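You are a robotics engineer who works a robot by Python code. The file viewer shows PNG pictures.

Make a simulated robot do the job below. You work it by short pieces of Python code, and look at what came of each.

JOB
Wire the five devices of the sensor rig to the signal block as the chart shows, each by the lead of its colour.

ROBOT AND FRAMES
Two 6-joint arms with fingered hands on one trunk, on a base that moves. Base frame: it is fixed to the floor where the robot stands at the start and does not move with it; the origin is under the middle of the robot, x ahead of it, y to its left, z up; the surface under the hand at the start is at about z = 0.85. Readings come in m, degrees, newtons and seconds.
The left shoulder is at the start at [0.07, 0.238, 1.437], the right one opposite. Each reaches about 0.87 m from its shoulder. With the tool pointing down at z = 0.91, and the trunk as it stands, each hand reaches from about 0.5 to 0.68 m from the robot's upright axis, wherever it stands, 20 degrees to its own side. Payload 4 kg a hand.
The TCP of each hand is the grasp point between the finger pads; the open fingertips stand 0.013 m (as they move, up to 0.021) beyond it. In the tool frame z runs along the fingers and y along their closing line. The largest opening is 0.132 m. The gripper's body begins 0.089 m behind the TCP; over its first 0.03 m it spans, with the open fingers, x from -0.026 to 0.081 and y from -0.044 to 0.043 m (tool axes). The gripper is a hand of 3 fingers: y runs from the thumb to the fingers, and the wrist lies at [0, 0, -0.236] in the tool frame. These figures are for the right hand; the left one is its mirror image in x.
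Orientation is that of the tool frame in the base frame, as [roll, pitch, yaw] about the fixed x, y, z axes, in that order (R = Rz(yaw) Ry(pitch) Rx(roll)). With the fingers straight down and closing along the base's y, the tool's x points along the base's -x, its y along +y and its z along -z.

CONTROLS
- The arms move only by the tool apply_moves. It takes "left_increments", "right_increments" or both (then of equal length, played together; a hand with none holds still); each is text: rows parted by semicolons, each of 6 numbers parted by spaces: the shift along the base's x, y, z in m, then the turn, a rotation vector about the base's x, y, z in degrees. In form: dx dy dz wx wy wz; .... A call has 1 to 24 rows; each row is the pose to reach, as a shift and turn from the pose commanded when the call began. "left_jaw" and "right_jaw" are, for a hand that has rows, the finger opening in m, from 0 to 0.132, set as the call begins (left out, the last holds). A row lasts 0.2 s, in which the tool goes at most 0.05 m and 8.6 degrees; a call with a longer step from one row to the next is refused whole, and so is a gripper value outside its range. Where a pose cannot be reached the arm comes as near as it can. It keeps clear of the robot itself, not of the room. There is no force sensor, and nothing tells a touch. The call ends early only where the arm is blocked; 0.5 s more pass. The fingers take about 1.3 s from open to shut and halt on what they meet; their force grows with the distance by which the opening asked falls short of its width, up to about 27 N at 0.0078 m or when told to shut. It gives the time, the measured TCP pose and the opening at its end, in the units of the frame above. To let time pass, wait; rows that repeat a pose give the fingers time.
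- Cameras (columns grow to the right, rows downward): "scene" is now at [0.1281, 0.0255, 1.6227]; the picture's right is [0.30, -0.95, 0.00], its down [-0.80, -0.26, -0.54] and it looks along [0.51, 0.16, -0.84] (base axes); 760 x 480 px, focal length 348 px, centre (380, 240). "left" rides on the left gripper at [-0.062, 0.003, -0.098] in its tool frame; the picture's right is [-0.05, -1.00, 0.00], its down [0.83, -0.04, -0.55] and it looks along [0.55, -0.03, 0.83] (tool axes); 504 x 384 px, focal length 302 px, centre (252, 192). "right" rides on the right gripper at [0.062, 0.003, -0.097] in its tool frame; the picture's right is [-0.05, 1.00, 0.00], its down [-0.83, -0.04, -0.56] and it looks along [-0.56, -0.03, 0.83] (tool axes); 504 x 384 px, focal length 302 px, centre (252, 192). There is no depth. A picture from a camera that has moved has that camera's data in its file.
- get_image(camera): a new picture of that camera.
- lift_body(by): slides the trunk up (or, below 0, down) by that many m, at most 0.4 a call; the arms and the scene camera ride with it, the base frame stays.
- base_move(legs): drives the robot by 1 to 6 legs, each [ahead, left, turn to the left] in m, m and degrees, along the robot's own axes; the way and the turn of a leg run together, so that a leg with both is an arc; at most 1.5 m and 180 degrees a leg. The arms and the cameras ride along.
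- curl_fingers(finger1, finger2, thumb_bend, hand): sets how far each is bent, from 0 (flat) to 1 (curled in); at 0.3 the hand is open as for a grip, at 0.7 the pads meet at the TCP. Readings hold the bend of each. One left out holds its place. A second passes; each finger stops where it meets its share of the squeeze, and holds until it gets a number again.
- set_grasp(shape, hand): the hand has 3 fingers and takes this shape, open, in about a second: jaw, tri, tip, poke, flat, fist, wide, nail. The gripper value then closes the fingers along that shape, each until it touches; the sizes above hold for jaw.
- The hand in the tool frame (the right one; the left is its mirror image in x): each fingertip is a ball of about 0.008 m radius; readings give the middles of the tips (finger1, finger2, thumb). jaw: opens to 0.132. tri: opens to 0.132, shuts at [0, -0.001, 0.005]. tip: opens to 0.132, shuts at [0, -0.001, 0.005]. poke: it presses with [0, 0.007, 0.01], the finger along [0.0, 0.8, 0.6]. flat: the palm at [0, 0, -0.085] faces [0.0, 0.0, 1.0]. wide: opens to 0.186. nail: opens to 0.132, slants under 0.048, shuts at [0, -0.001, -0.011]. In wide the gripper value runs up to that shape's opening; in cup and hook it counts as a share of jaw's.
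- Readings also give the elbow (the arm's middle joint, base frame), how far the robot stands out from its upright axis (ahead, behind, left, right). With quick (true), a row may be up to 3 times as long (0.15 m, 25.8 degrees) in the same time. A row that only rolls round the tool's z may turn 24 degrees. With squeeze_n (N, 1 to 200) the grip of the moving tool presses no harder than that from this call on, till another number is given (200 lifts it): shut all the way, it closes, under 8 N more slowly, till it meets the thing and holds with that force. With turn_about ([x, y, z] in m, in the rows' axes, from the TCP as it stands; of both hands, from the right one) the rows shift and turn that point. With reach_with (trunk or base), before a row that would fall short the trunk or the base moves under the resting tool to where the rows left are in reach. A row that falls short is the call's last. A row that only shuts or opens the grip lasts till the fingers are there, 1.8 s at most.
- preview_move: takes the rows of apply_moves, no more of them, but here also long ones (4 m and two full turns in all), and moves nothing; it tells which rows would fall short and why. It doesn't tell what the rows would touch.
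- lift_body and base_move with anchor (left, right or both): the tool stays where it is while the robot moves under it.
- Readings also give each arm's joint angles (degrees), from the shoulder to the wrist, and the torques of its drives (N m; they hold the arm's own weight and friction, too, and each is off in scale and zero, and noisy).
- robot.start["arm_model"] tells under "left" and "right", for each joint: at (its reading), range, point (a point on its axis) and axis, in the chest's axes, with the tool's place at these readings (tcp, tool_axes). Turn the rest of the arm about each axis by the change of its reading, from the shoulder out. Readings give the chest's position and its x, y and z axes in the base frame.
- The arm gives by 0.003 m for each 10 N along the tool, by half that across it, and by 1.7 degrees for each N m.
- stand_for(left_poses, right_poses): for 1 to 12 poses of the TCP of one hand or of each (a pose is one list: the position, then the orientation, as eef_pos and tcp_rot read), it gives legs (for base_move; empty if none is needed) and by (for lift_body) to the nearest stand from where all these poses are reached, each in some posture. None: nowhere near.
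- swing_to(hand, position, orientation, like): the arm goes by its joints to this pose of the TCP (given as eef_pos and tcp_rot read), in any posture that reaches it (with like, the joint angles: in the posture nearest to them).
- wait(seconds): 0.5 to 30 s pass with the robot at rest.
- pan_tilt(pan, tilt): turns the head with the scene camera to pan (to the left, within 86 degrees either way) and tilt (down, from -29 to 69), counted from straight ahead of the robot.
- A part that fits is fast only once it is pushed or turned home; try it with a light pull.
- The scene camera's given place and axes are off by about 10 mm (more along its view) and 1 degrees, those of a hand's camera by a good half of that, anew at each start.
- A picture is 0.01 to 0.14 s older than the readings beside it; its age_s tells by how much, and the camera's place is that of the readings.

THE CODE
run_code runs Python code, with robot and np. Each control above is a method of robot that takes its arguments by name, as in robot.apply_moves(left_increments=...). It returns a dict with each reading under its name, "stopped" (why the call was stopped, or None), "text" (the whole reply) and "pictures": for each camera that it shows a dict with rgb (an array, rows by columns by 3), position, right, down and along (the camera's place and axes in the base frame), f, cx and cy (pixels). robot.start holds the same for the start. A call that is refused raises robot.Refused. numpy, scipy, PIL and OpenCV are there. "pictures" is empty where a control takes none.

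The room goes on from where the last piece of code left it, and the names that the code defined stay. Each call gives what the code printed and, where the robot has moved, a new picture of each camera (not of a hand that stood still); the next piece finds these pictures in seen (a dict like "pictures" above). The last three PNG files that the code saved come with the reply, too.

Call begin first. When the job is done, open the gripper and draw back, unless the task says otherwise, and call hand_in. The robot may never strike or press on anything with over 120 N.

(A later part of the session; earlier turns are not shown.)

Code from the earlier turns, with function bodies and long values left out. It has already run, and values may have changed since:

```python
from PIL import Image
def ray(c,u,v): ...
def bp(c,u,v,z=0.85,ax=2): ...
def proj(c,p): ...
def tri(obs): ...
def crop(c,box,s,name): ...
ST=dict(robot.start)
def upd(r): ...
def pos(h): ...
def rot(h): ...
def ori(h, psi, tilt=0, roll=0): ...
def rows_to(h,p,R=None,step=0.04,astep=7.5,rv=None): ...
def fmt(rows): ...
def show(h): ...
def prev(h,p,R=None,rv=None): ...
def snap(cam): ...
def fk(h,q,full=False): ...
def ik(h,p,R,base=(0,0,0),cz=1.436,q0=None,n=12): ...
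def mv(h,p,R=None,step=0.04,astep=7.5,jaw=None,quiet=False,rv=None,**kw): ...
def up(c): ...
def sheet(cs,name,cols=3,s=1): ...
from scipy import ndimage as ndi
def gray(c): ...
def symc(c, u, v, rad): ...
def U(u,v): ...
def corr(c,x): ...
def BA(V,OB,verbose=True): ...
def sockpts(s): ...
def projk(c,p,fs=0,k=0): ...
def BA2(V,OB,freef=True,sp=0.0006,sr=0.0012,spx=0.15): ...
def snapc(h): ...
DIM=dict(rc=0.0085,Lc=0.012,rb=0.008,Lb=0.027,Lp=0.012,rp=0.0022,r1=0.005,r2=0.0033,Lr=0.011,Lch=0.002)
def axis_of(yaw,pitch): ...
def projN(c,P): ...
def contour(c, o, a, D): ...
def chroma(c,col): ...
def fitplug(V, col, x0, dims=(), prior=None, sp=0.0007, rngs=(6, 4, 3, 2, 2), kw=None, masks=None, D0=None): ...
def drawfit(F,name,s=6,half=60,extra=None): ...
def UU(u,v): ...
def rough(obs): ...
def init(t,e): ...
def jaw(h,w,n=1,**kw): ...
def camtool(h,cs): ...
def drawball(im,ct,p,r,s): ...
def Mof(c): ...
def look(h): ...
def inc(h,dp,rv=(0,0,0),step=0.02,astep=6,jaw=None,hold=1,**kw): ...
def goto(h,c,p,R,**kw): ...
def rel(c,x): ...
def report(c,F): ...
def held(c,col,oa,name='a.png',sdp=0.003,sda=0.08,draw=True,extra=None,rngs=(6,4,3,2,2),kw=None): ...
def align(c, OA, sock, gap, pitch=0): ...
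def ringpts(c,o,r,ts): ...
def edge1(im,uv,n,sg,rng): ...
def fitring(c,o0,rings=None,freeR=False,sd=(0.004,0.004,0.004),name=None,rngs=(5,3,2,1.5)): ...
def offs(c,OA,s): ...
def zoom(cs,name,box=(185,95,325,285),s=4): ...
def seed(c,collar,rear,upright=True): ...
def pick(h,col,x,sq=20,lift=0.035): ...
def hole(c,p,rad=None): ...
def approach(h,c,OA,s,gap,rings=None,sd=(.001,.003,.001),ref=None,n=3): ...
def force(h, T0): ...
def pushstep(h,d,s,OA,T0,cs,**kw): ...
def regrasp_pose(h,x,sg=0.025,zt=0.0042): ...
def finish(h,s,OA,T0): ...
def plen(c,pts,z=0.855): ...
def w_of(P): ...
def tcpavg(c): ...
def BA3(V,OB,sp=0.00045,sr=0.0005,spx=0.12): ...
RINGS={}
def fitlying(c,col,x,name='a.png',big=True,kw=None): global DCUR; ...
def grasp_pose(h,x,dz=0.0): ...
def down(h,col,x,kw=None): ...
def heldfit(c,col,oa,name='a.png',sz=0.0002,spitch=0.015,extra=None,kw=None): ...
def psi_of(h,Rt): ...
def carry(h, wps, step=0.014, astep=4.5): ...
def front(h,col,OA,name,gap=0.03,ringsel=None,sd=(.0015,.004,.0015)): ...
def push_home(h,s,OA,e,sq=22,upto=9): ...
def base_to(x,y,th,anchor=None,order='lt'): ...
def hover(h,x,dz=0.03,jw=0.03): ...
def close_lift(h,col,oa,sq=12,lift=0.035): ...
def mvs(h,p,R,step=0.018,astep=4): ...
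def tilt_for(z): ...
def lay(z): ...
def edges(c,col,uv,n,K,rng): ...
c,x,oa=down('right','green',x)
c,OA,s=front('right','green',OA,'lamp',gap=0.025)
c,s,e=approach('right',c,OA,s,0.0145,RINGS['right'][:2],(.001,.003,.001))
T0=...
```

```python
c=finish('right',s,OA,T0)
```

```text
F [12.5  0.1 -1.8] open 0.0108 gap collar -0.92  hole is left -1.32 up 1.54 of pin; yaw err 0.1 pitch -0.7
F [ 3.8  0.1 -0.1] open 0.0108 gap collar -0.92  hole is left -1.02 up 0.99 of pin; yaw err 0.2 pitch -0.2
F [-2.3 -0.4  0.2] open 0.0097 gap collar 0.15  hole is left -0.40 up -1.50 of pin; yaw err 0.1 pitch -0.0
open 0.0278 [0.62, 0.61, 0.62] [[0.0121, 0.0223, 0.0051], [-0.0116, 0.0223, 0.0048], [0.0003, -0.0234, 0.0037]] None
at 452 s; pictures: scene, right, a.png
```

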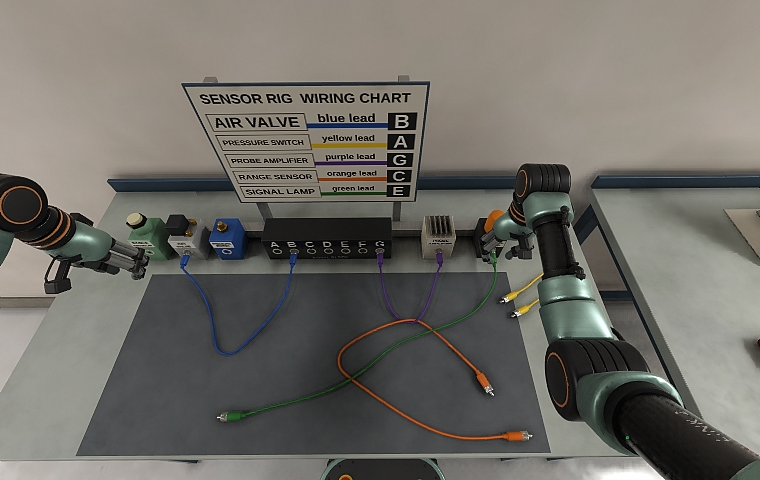

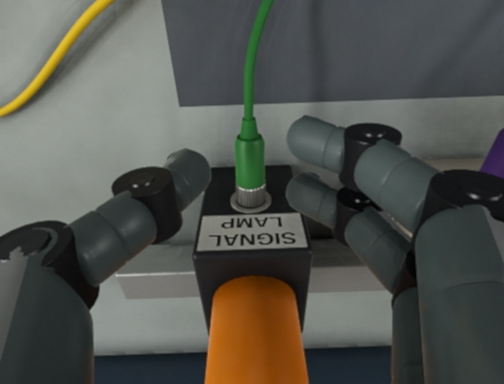

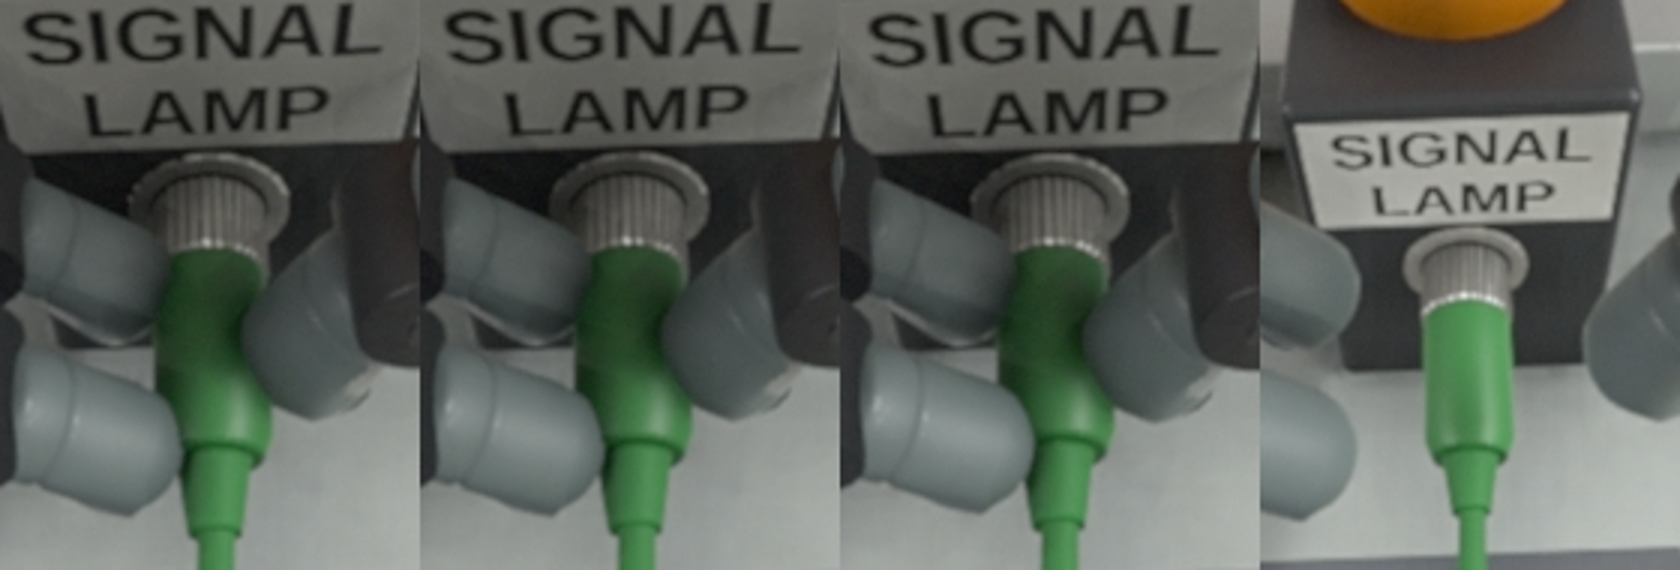

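```python
sc=snap('scene');gb=seed(sc,(222,417),(244,413),False);print(gb[:3],np.degrees(gb[3]))
mv('right',[0.67,-0.07,1.0],ori('right',3,10))
base_to(-0.08,0.16,3)
mv('left',[gb[0]+0.02,gb[1]-0.02,0.94],ori('left',np.degrees(gb[3])))
c=look('left');sheet([c],'a.png',1,2)
```

```text
[0.3783 0.5102 0.8595] 102.51200238294913
right t 457.2 pos [ 0.6696 -0.0699  0.9997] rot [179.8, 9.6, -177.1] open 0.0279 q [12.2, 10.6, 0.0, 106.4, 11.4, -108.4, -86.9]
base [-0.0752, 0.1602, 2.9] None []
left t 463.0 pos [0.3997 0.4889 0.9403] rot [-179.8, -0.1, 102.2] open 0.028 q [15.0, 11.4, 0.0, 91.6, 11.4, -106.7, 9.7]
at 463 s; pictures: scene, right, left, a.png
```

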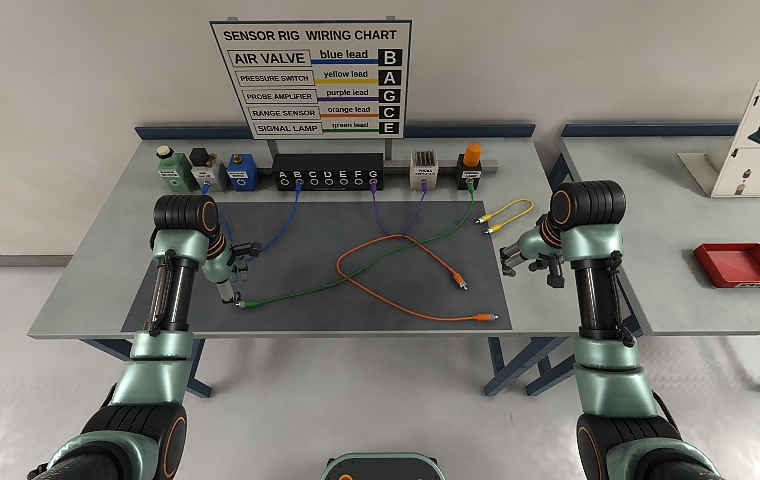

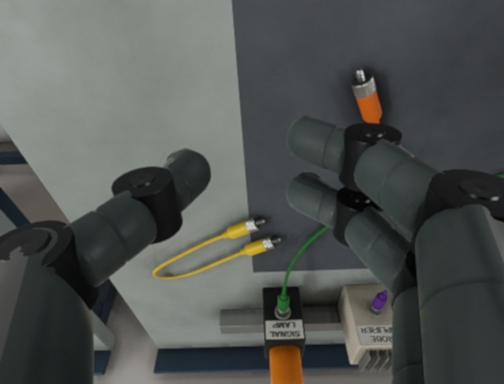

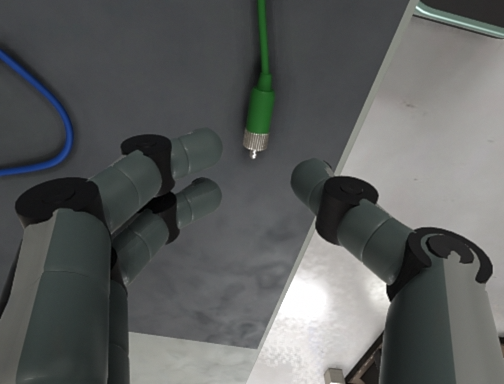

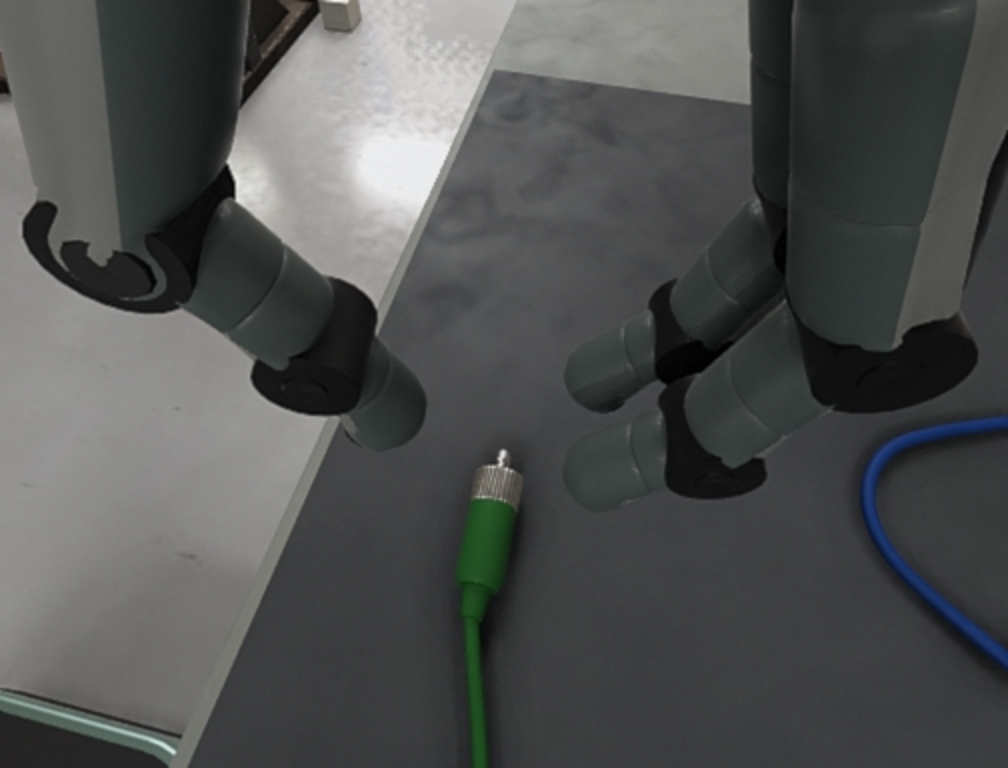

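```python
x=fitlying(c,'green',seed(c,(498/2,484/2),(476/2,600/2)))
c=hover('left',x,0.03);x=fitlying(c,'green',x)
c,x,oa=down('left','green',x)
c,OA=close_lift('left','green',oa)
```

```text
in tool mm [22.87  1.36 81.68] axis [ 0.991  0.129 -0.024] | world [0.3959 0.5125 0.8594] [94.7   1.46] sd [0.09 0.11 0.2 ] [0.19 0.27] cost 0.36
   radii 7.19 7.77
left t 468.8 pos [0.3991 0.4876 0.8932] rot [178.8, -2.5, 94.7] open 0.0291 q [12.9, 8.6, 0.0, 86.4, 5.9, -98.1, 0.9]
in tool mm [22.7  -3.42 35.89] axis [ 0.999 -0.028  0.021] | world [0.3952 0.5112 0.8593] [96.2   1.22] sd [0.08 0.15 0.2 ] [0.17 0.27] cost 0.48
   radii 7.23 7.67
in tool mm [24.56 -0.74 22.58] axis [ 1.    -0.02   0.021] | world [0.3951 0.5109 0.8593] [96.99  1.18] sd [0.08 0.16 0.2 ] [0.16 0.27] cost 0.60
   radii 7.25 7.62
in tool mm [24.86 -0.31  6.79] axis [0.999 0.028 0.023] | world [0.3952 0.5109 0.8593] [95.53  1.2 ] sd [0.07 0.18 0.19] [0.15 0.26] cost 0.61
   radii 7.28 7.63
   d [-0.4 -0.1 -0.5] F [ 0.6 -0.5 -3.3] z 0.865
open 0.0105 [0.68, 0.68, 0.67] [[-0.0123, 0.0118, 0.0053], [0.0121, 0.012, 0.005], [0.0005, -0.014, 0.0047]] None
settled 0.0105 [[-0.0123, 0.0118, 0.0053], [0.0121, 0.012, 0.005], [0.0005, -0.014, 0.0047]]
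in tool mm [25.78 -0.87  7.05] axis [ 0.998 -0.052  0.035] | world [0.3946 0.5115 0.8587] [100.06   0.38] sd [0.07 0.2  0.19] [0.14 0.39] cost 0.69
in tool mm [25.58 -0.9   7.19] axis [ 0.998 -0.045  0.041] | world [0.3954 0.5114 0.8932] [99.65  0.04] sd [0.08 0.2  0.19] [0.15 0.37] cost 0.72
opening 0.0101 [[-0.0123, 0.0118, 0.0053], [0.0121, 0.012, 0.005], [0.0005, -0.014, 0.0047]]
at 483 s; pictures: scene, left, a.png, b.png, c.png
```

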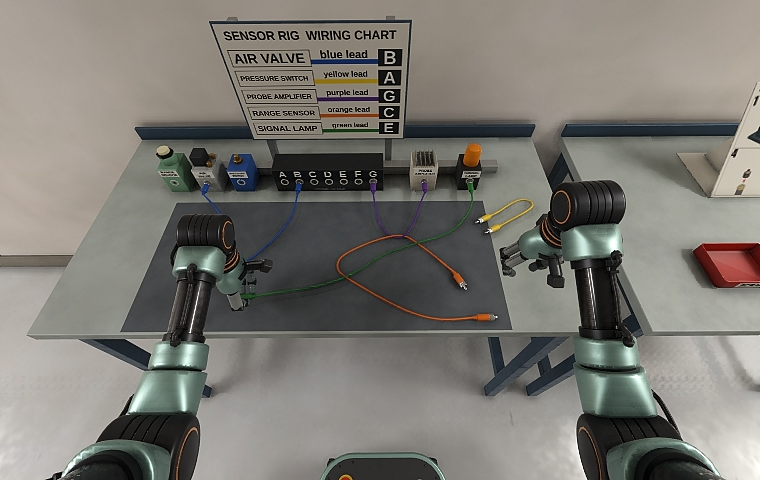

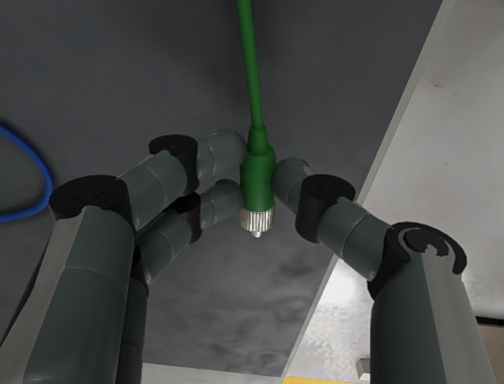

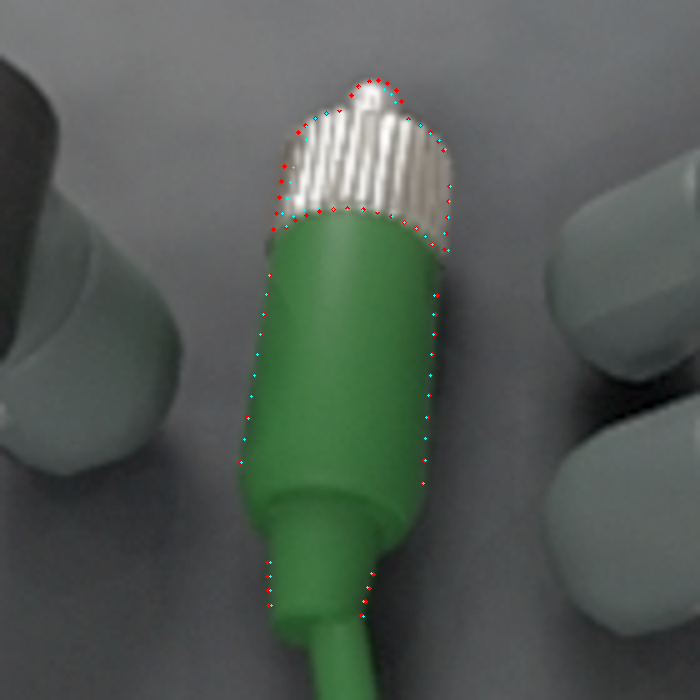

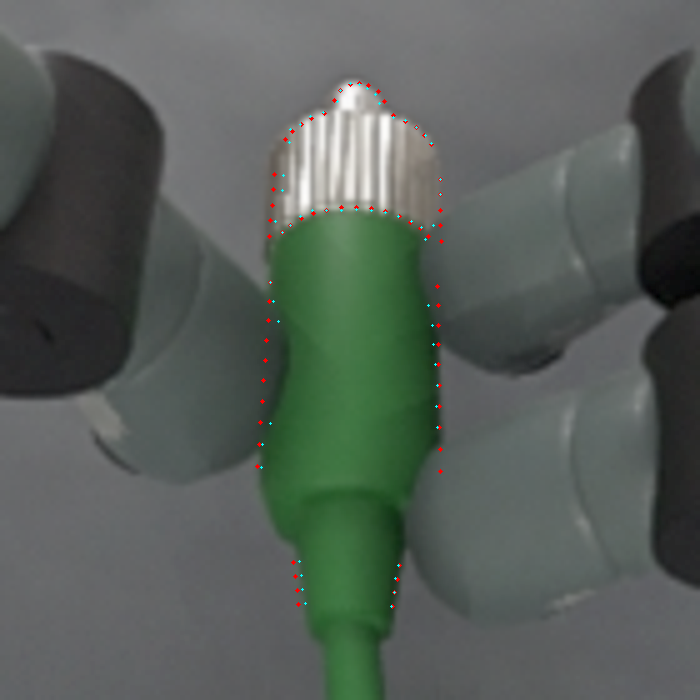

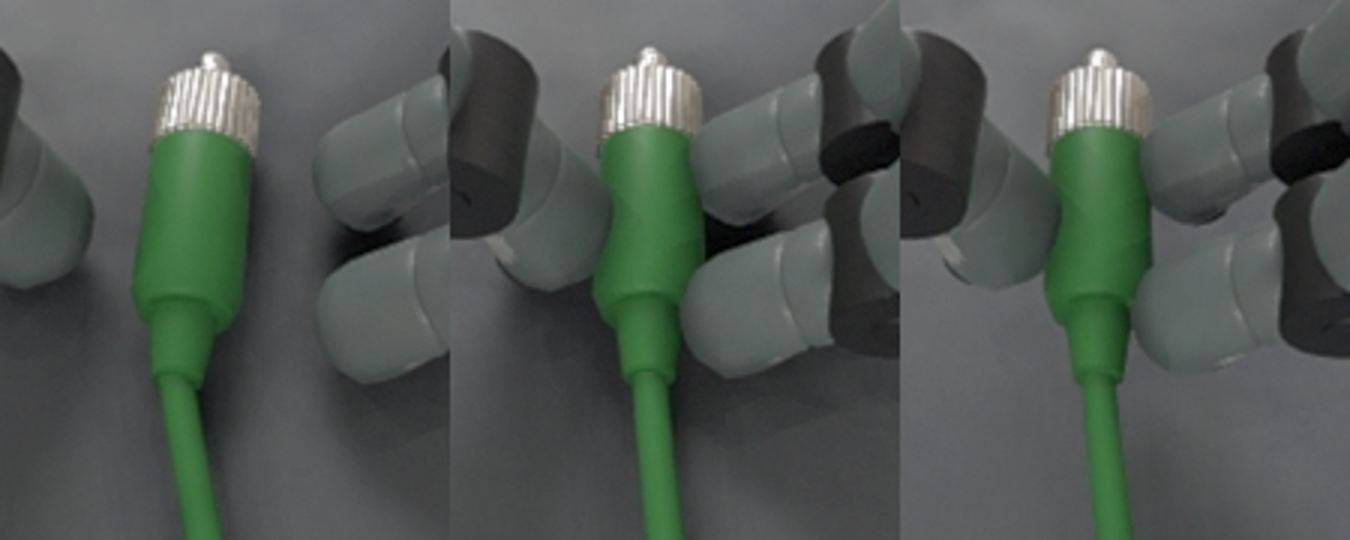

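```python
ok=carry('left',[(0.47,0.48,0.91,-40),(0.55,0.40,0.91,-30)])
base_to(0.05,0.12,3,anchor='left')
ok=ok and carry('left',[(0.66,0.325,0.90,-22)])
base_to(0.15,0.11,3,anchor='left');show('left')
DCUR=dict(DIM,rb=0.00745,rc=0.00795)
if ok: c,OA,s=front('left','green',OA,'E',gap=0.028)
```

```text
[0.469 0.481 0.911] 57 0.0101 [25.3, 6.4, 0.0, 72.1, 4.6, -94.9, -37.5]
[0.551 0.398 0.909] 27 0.0101 [43.7, -3.1, 0.0, 41.8, -2.4, -82.5, -63.4]
base [0.0472, 0.1198, 3.0] None []
[0.661 0.325 0.901] 5 0.0101 [39.2, -6.0, 0.0, 47.8, -3.6, -84.2, -83.6]
base [0.149, 0.1109, 3.0] None []
left t 496.4 pos [0.659  0.326  0.9024] rot [178.8, -2.7, 5.2] open 0.0101 q [16.6, -6.5, 0.0, 82.8, -5.3, -96.6, -86.6]
in tool mm [25.63 -1.32  7.23] axis [ 0.997 -0.062  0.036] | world [0.7389 0.304  0.8904] [3.88 0.47] sd [0.22 0.07 0.19] [0.14 0.44] cost 0.38
socket [0.7663 0.3048 0.8909] [ 0.8772 -0.1007  0.0309] [0.202  0.0234 0.1709] 0.13
gap collar 27.36  hole is left -0.69 up 0.39 of pin; yaw err 1.2 pitch 0.5
at 498 s; pictures: scene, right, left, a.png, b.png
```

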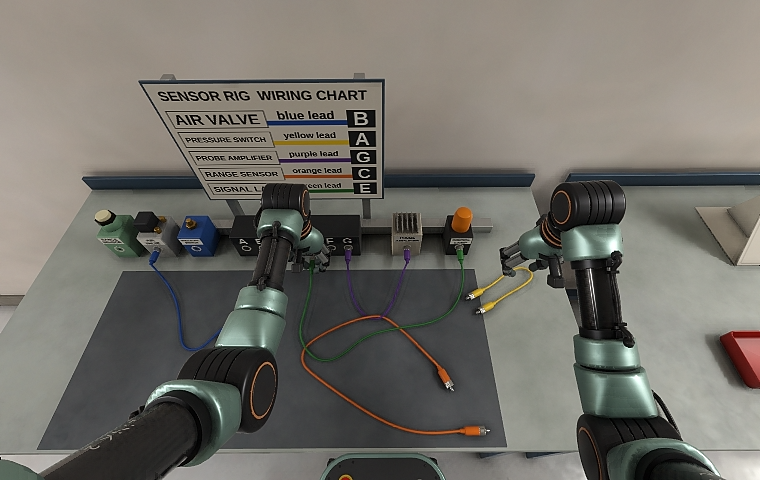

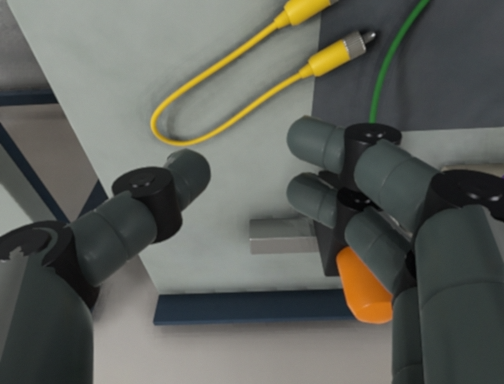

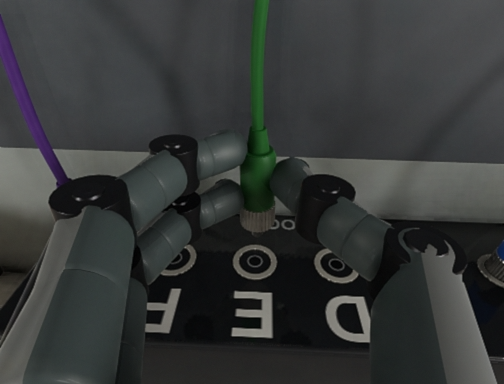

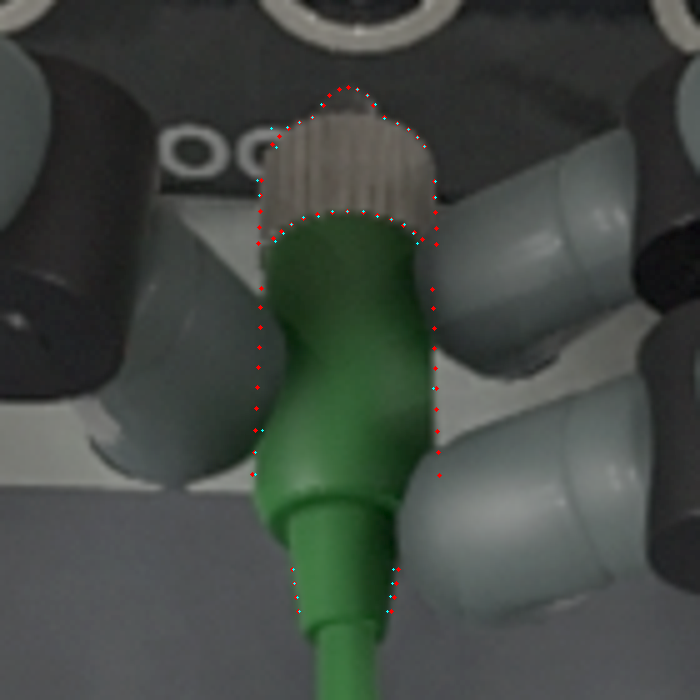

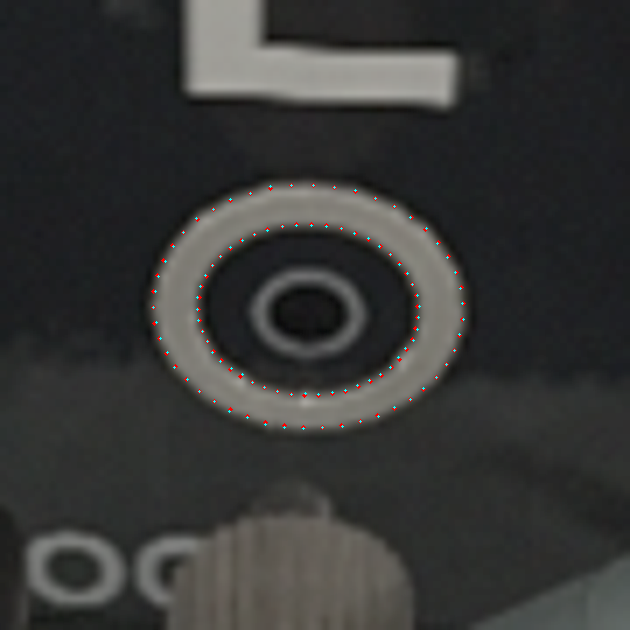

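```python
c,s,e=approach('left',c,OA,s,0.0145,RINGS['left'][:2],(.001,.003,.001));show('left')
if abs(e[1])<0.0009 and abs(e[2])<0.0009:
    ok,T0=push_home('left',s,OA,e);print(ok)
```

```text
[0.7664 0.3044 0.8908] 0.25 gap collar 14.64  hole is left -0.49 up 0.48 of pin; yaw err 0.0 pitch -0.1
[0.7664 0.3048 0.8905] 0.24 gap collar 14.84  hole is left 0.13 up -0.33 of pin; yaw err 0.1 pitch -0.1
left t 499.8 pos [0.7255 0.3034 0.8972] rot [178.9, -2.1, -0.7] open 0.0101 q [30.3, -8.0, 0.0, 61.5, -5.8, -89.7, -89.8]
F [1.6 0.5 1.7] open 0.0109 gap collar 7.72  hole is left 0.56 up -0.75 of pin; yaw err 0.1 pitch -0.1
F [4.1 1.  5. ] open 0.0108 gap collar 6.01  hole is left 0.49 up 0.50 of pin; yaw err 0.1 pitch -0.4
F [7.5 0.9 4.3] open 0.0109 gap collar 4.57  hole is left -0.15 up 0.11 of pin; yaw err 0.1 pitch -0.5
F [9.5 0.5 4.8] open 0.0109 gap collar 4.08  hole is left 0.81 up 1.35 of pin; yaw err 0.1 pitch -0.6
F [8.4 0.1 3.8] open 0.0109 gap collar -1.39  hole is left 0.35 up 0.50 of pin; yaw err 0.1 pitch -0.5
True
at 505 s; pictures: scene, left, b.png, a.png
```

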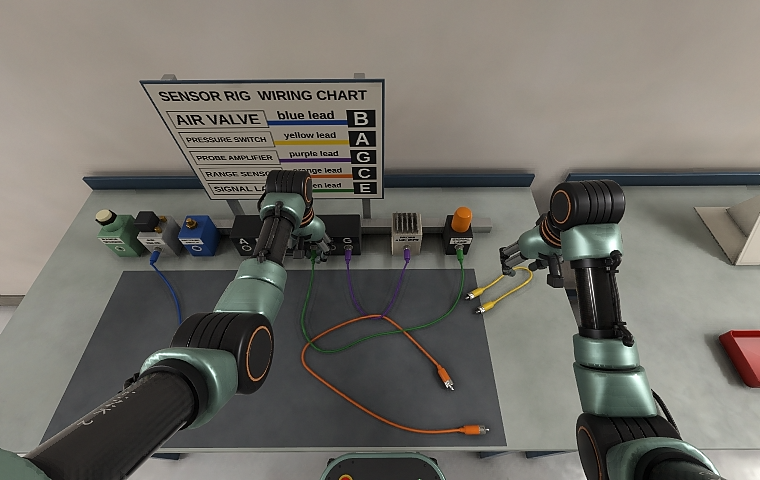

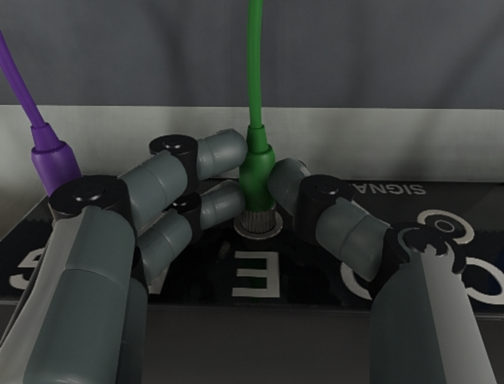

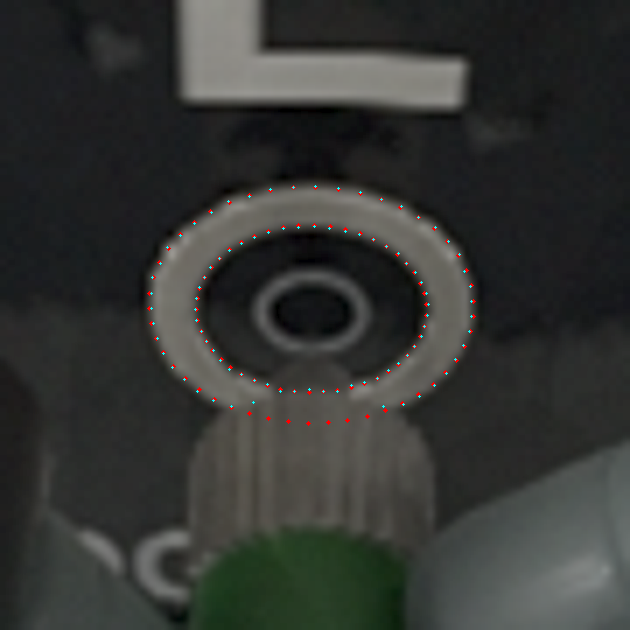

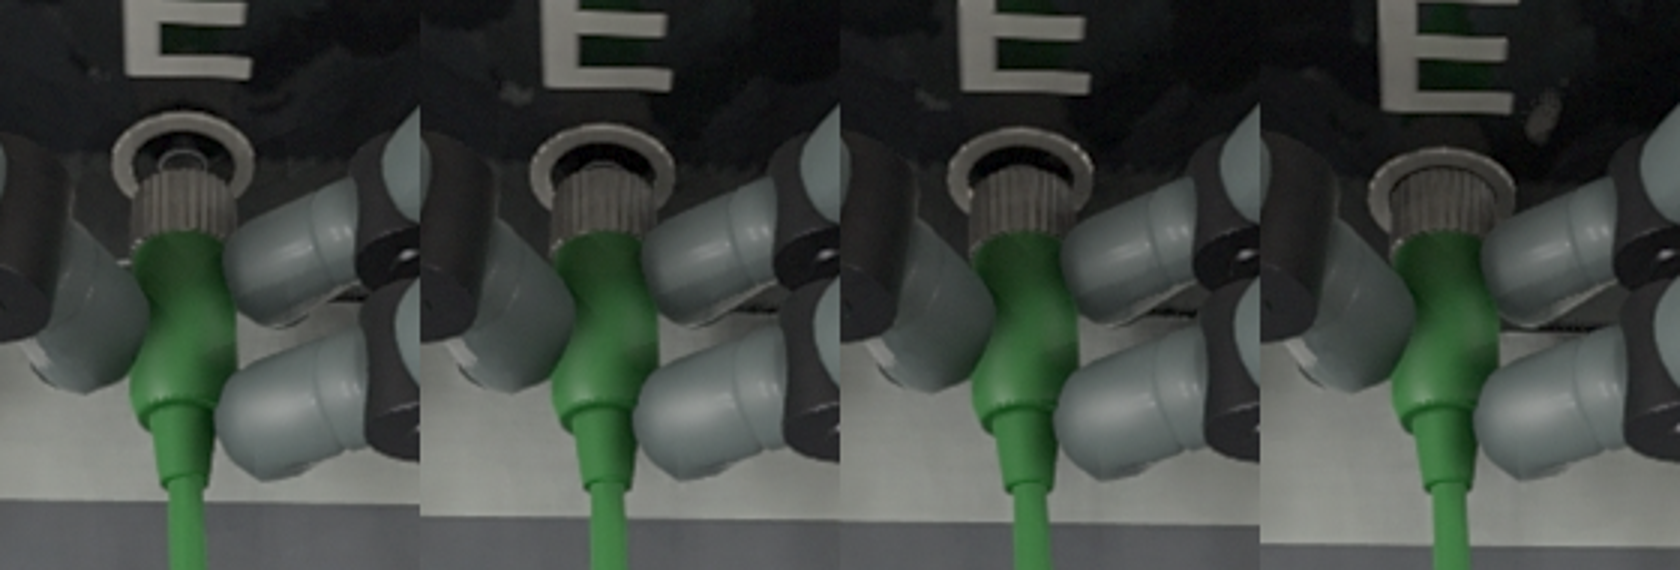

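```python
c=finish('left',s,OA,T0)
sc=snap('scene');ya=seed(sc,(479,311),(494,302),False);yb=seed(sc,(470,296),(485,289),False);print(ya[:3],np.degrees(ya[3]),yb[:3],np.degrees(yb[3]))
mv('left',[0.66,0.36,1.03],ori('left',3,12))
mv('right',[0.63,-0.20,1.08],ori('right',3,20))
base_to(0.04,-0.04,-28)
mv('left',[ya[0]+0.012,ya[1]-0.02,0.94],ori('left',np.degrees(ya[3])))
c=look('left');sheet([c],'b.png',1,2)
```

```text
F [8.5 0.2 4.4] open 0.0109 gap collar -1.40  hole is left 0.35 up 0.54 of pin; yaw err 0.1 pitch -0.6
F [3.9 0.1 4. ] open 0.0109 gap collar -0.90  hole is left 0.46 up 0.39 of pin; yaw err 0.2 pitch -0.3
F [1.3 0.1 2.6] open 0.0109 gap collar -0.56  hole is left 0.71 up -0.12 of pin; yaw err 0.0 pitch -0.1
open 0.0284 [0.62, 0.62, 0.61] [[-0.0116, 0.0223, 0.0045], [0.0117, 0.0212, 0.0046], [0.0006, -0.0227, 0.0042]] None
[ 0.6142 -0.0869  0.8595] 123.00462563579033 [ 0.6512 -0.0698  0.8595] 118.32591382901671
left t 512.5 pos [0.6596 0.3605 1.0309] rot [179.7, -11.9, 2.7] open 0.0287 q [16.5, -2.6, 0.0, 107.0, -2.4, -111.5, -90.9]
right t 514.1 pos [ 0.6289 -0.1995  1.0793] rot [180.0, 20.0, -177.2] open 0.0279 q [3.0, 37.4, 0.0, 126.3, 36.5, -102.3, -68.4]
base [0.0429, -0.044, -28.1] None []
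left t 521.7 pos [ 0.6258 -0.1063  0.9409] rot [179.7, -0.2, 123.0] open 0.0287 q [24.6, -2.8, 0.0, 78.8, -2.9, -103.3, 61.7]
at 522 s; pictures: scene, right, left, a.png, b.png
```

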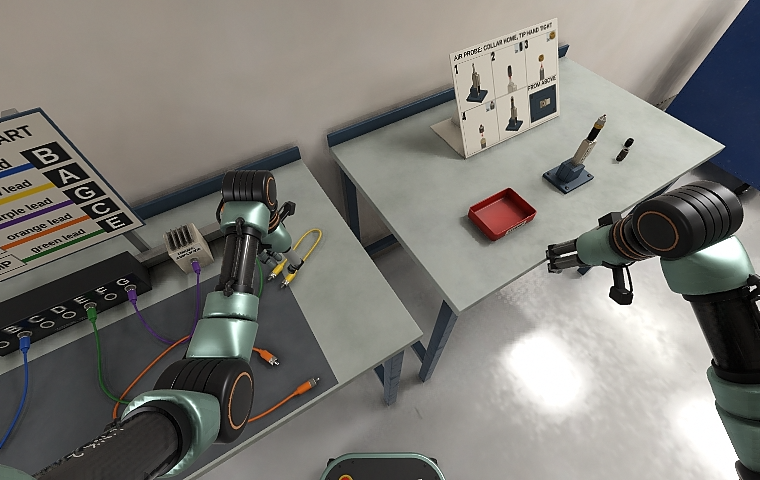

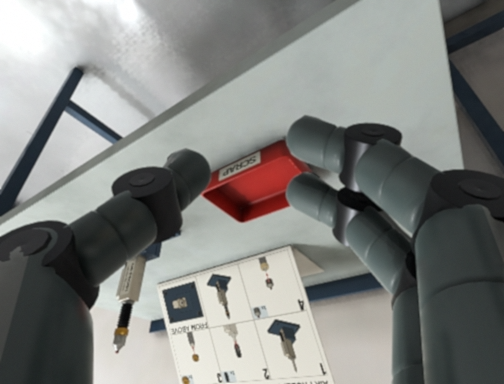

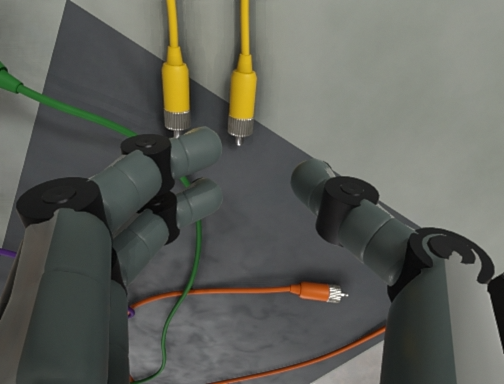

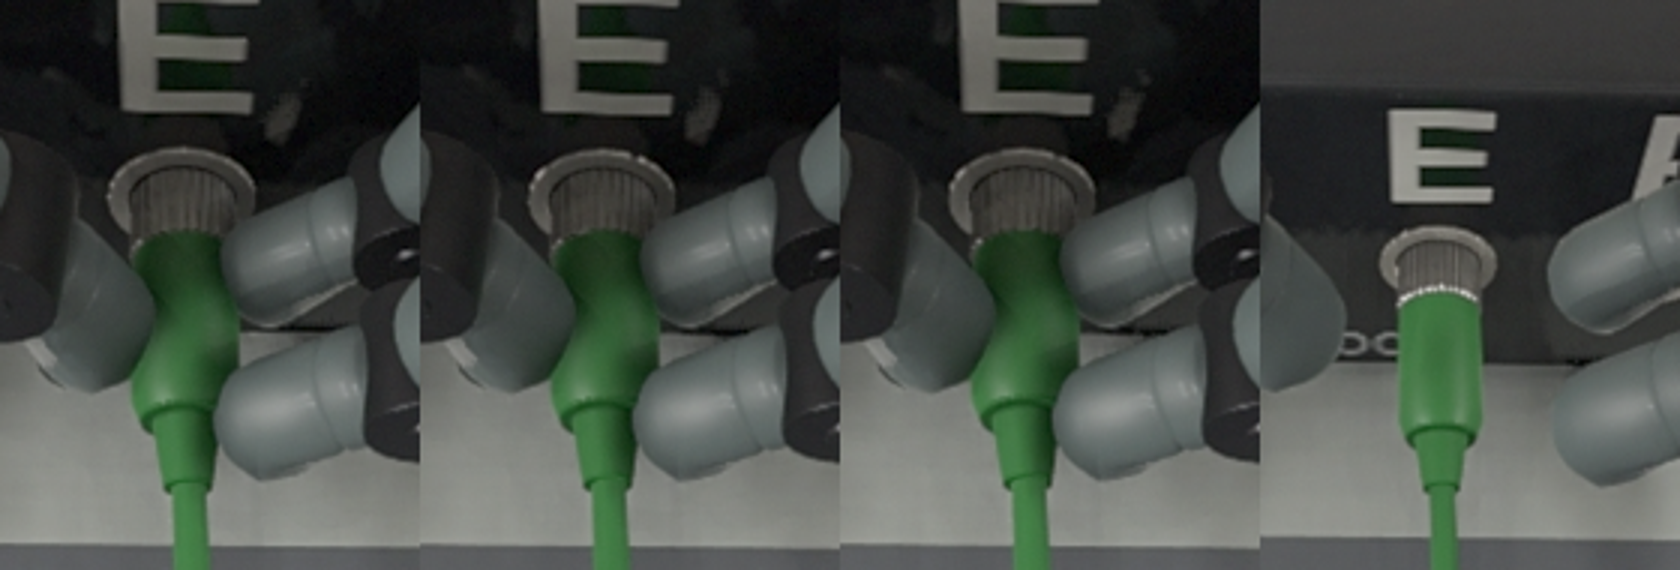

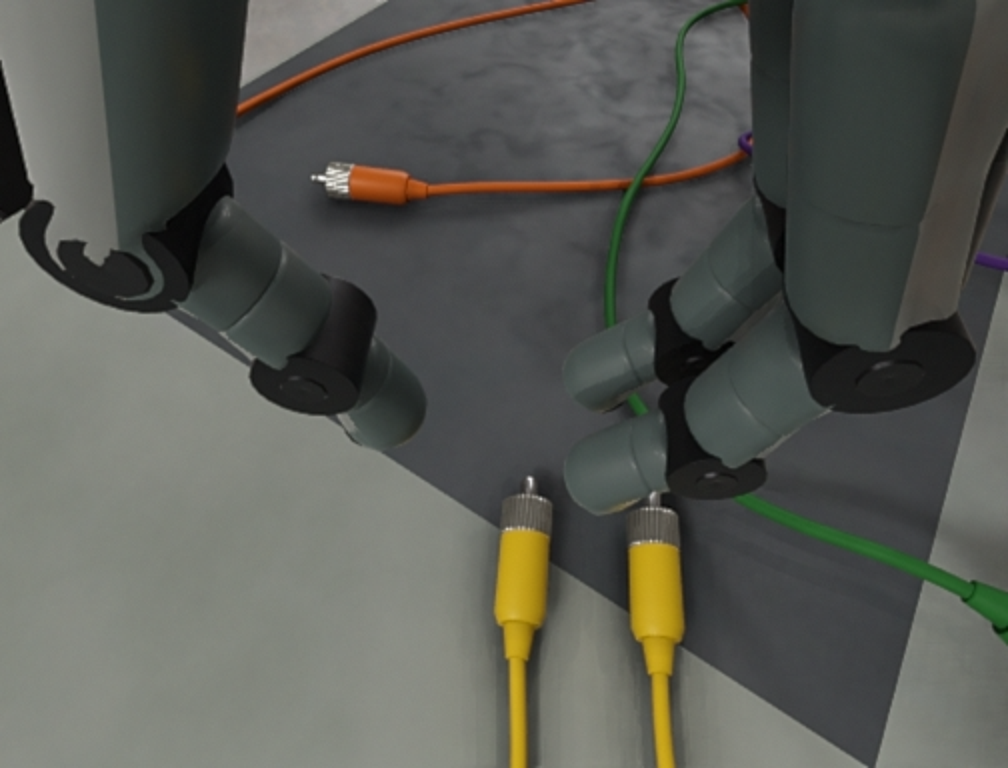

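```python
x=fitlying(c,'yellow',seed(c,(527/2,513/2),(518/2,640/2)))
c=hover('left',x,0.03,0.027);x=fitlying(c,'yellow',x)
c,x,oa=down('left','yellow',x)
c,OA=close_lift('left','yellow',oa)
```

```text
in tool mm [13.34 10.8  81.15] axis [ 0.999  0.031 -0.02 ] | world [ 0.6285 -0.0891  0.8594] [121.09   1.36] sd [0.08 0.1  0.2 ] [0.17 0.27] cost 0.32
   radii 7.29 8.0
left t 523.4 pos [ 0.6421 -0.1108  0.8934] rot [179.5, -2.5, 121.3] open 0.0283 q [29.0, -2.6, 0.0, 63.5, -3.8, -94.3, 60.5]
in tool mm [23.64 -1.38 34.86] axis [1.    0.005 0.018] | world [ 0.629  -0.0907  0.8593] [120.98   1.26] sd [0.11 0.13 0.2 ] [0.18 0.27] cost 0.38
   radii 7.3 7.79
in tool mm [24.49 -1.03 23.12] axis [ 1.    -0.007  0.028] | world [ 0.6281 -0.0892  0.8593] [121.26   1.25] sd [0.1  0.14 0.19] [0.12 0.25] cost 0.22
   radii 7.41 8.01
in tool mm [24.61 -0.28  6.87] axis [ 1.   -0.    0.02] | world [ 0.6294 -0.0896  0.8593] [121.23   1.27] sd [0.1  0.15 0.19] [0.12 0.25] cost 0.34
   radii 7.37 7.95
   d [ 0.4 -0.2 -0.6] F [ 0.6  0.5 -2. ] z 0.8651
open 0.0125 [0.67, 0.67, 0.66] [[-0.0124, 0.0115, 0.0056], [0.0117, 0.013, 0.0052], [-0.0001, -0.0146, 0.003]] None
settled 0.0128 [[-0.0124, 0.0115, 0.0056], [0.0117, 0.013, 0.0052], [-0.0001, -0.0146, 0.003]]
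in tool mm [25.46 -0.18  7.01] axis [ 1.    -0.018  0.025] | world [ 0.6295 -0.0886  0.8589] [122.29   0.94] sd [0.12 0.17 0.18] [0.13 0.4 ] cost 0.33
in tool mm [25.28 -0.02  7.19] axis [ 0.999 -0.015  0.034] | world [ 0.6291 -0.0888  0.8937] [122.1    0.48] sd [0.15 0.18 0.2 ] [0.19 0.38] cost 0.67
opening 0.012 [[-0.0124, 0.0115, 0.0056], [0.0117, 0.013, 0.0052], [-0.0001, -0.0146, 0.003]]
at 529 s; pictures: scene, left, a.png, b.png, c.png
```

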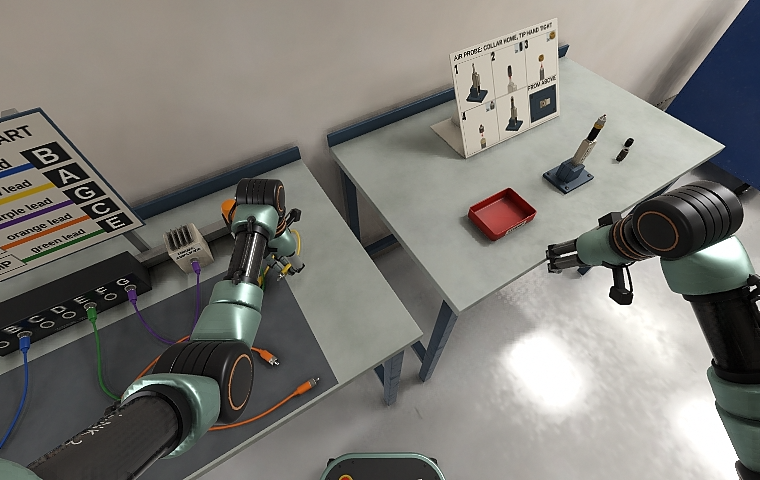

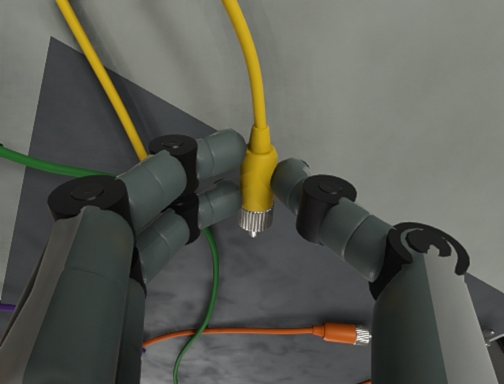

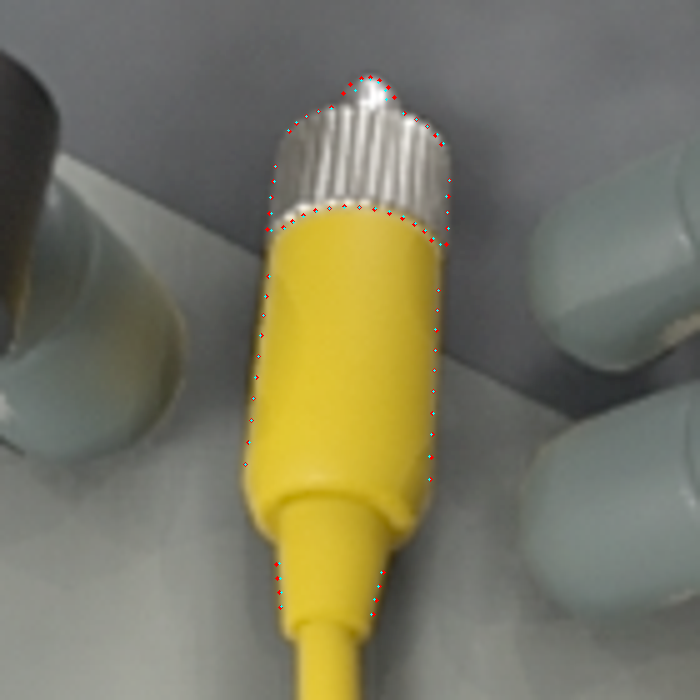

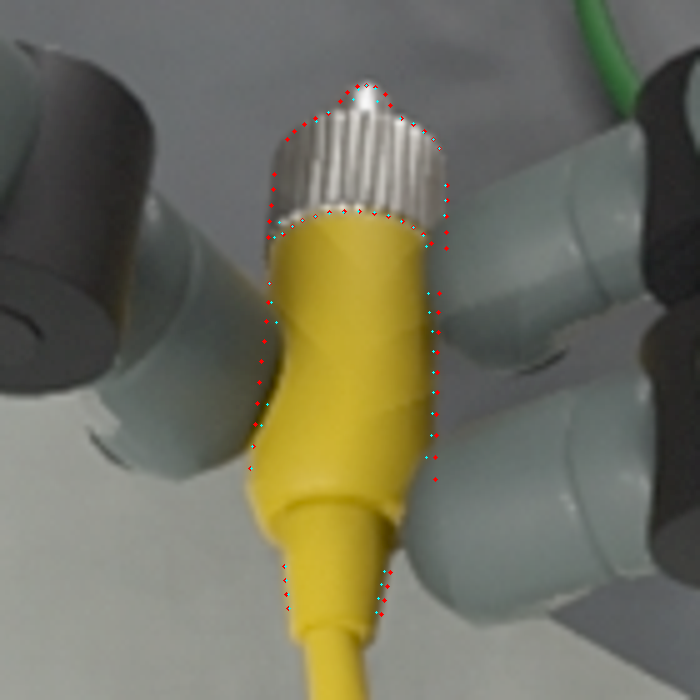

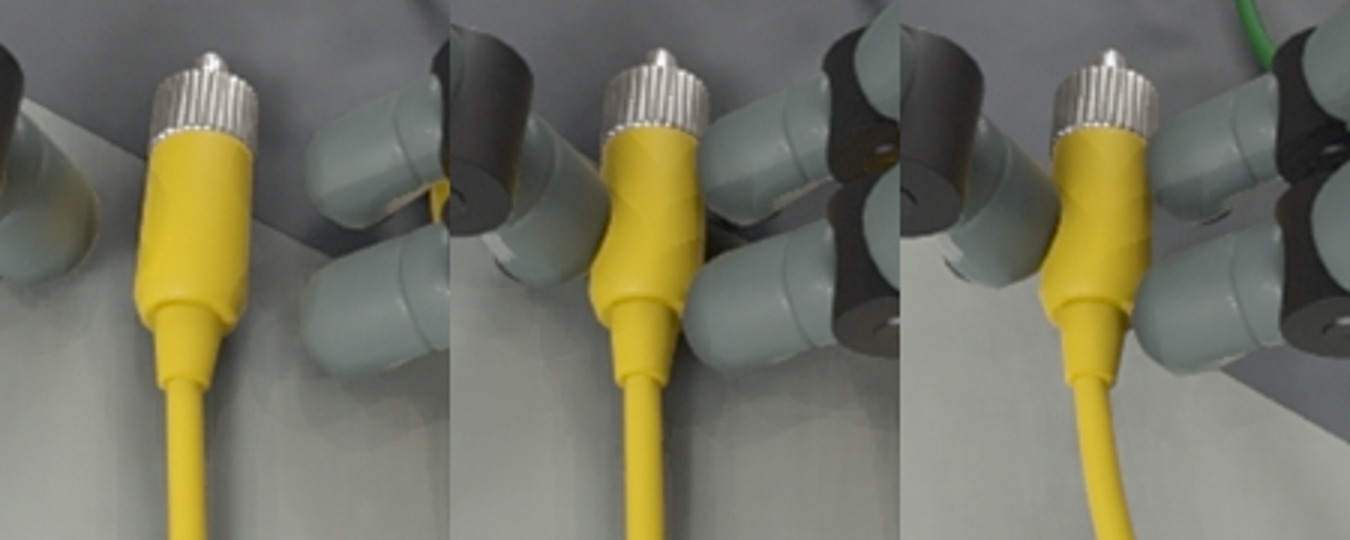

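```python
ok=carry('left',[(0.65,-0.12,0.96,-30)])
fr=[snap('scene')]
ok=ok and mvs('left',[0.655,-0.12,1.04],ori('left',45,8));fr.append(snap('scene'))
ok=ok and mvs('left',[0.655,-0.11,1.14],ori('left',0,30));fr.append(snap('scene'))
ok=ok and mvs('left',[0.65,-0.10,1.27],ori('left',-28,58),step=0.012);upd(robot.wait(seconds=2));fr.append(snap('scene'))
Image.fromarray(np.hstack([k['rgb'][60:400,100:400] for k in fr])).resize((1800,510)).save('a.png')
```

```text
[ 0.648 -0.119  0.959] 91 0.0127 [30.5, -3.9, 0.0, 72.9, -5.9, -104.0, 30.2]
left t 535.5 pos [ 0.6553 -0.1208  1.0396] rot [180.0, -7.9, 44.9] open 0.0127 q [33.3, -7.1, 0.0, 82.7, -14.8, -113.5, -19.4]
SHORT by 0.0466 ["left hand out of reach, approached as far as the arm can: row 8 (row 8: the arm would meet the robot's body; short by 0.007 m and 4.0 degrees)", "left joints allow a turn about the tool's z of: [120.0, -220.0]", 'trunk travel left (down, up): [-0.858, 0.082]', 'robot x, y, heading: [0.0429, -0.0439, -28.1]']
left t 537.7 pos [ 0.6553 -0.1151  1.0937] rot [178.0, -19.7, 21.4] open 0.011 q [28.3, -12.9, 0.0, 98.7, -28.0, -111.0, -49.8]
SHORT by 0.1772 ["left hand out of reach, approached as far as the arm can: row 1 (row 1: the arm would meet the robot's body; short by 0.011 m and 4.0 degrees)", "left joints allow a turn about the tool's z of: [120.0, -220.0]", 'trunk travel left (down, up): [-0.858, 0.082]', 'robot x, y, heading: [0.0429, -0.0439, -28.1]']
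left t 537.9 pos [ 0.6557 -0.1152  1.0935] rot [178.1, -19.8, 21.5] open 0.0109 q [28.4, -12.9, 0.0, 98.7, -28.1, -111.1, -49.8]
at 540 s; pictures: scene, left, a.png
```

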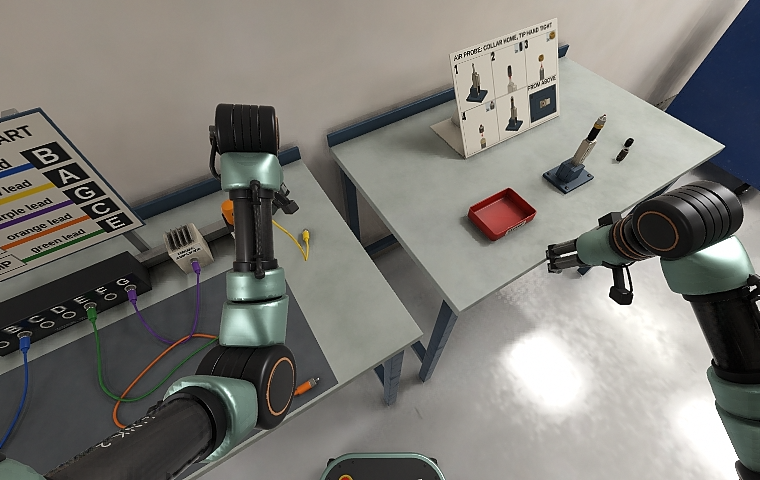

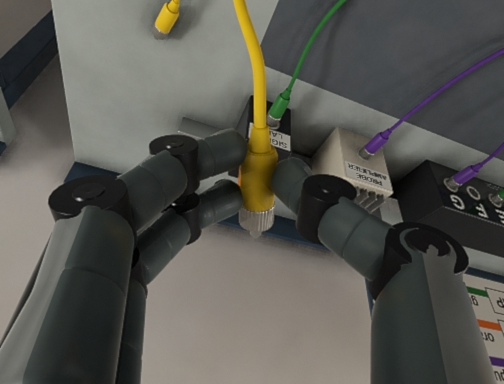

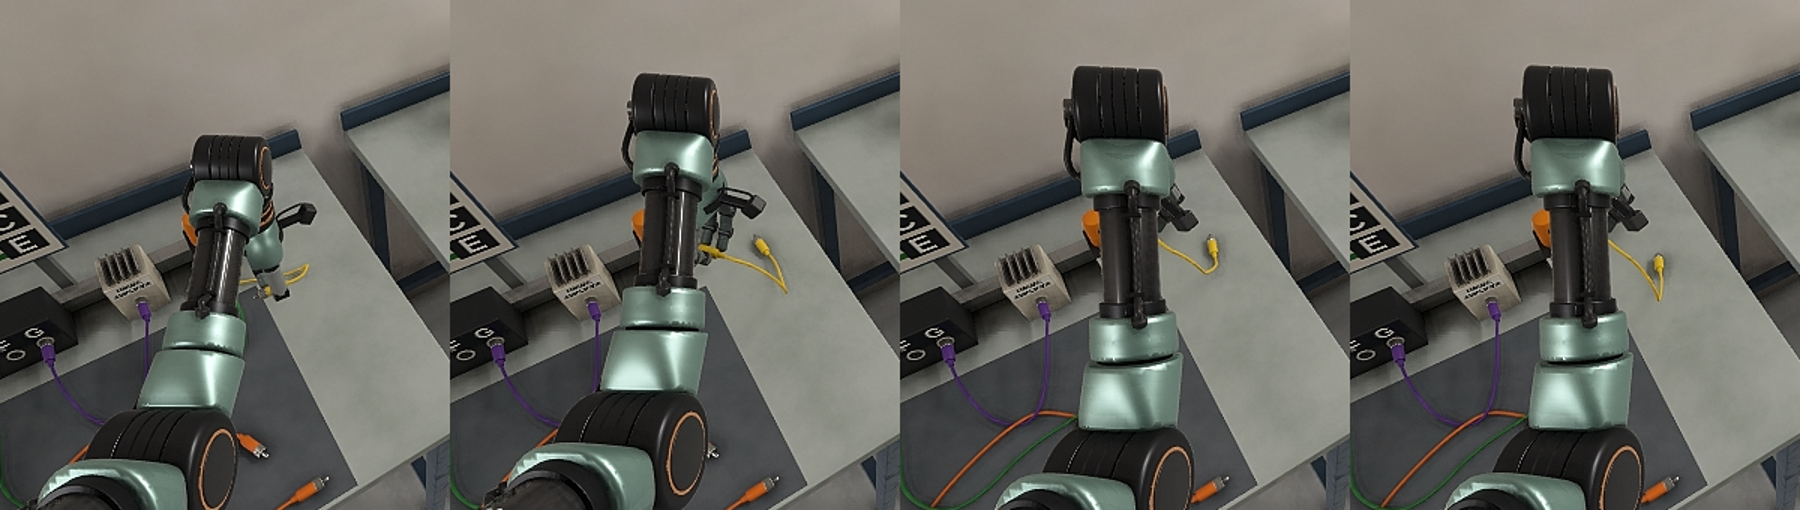

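```python
ok=mvs('left',[0.665,-0.07,1.12],ori('left',-20,28))
ok=ok and mvs('left',[0.66,-0.08,1.28],ori('left',-28,58),step=0.012);upd(robot.wait(seconds=2))
```

```text
left t 542.6 pos [ 0.6651 -0.0689  1.1201] rot [179.7, -27.8, -19.8] open 0.0109 q [20.6, 4.6, 0.0, 115.5, 1.0, -108.5, -81.7]
left t 546.1 pos [ 0.6595 -0.0806  1.2814] rot [-179.9, -58.0, -28.2] open 0.0115 q [21.2, 10.0, 0.0, 136.6, 8.0, -99.1, -82.6]
at 548 s; pictures: scene, left
```

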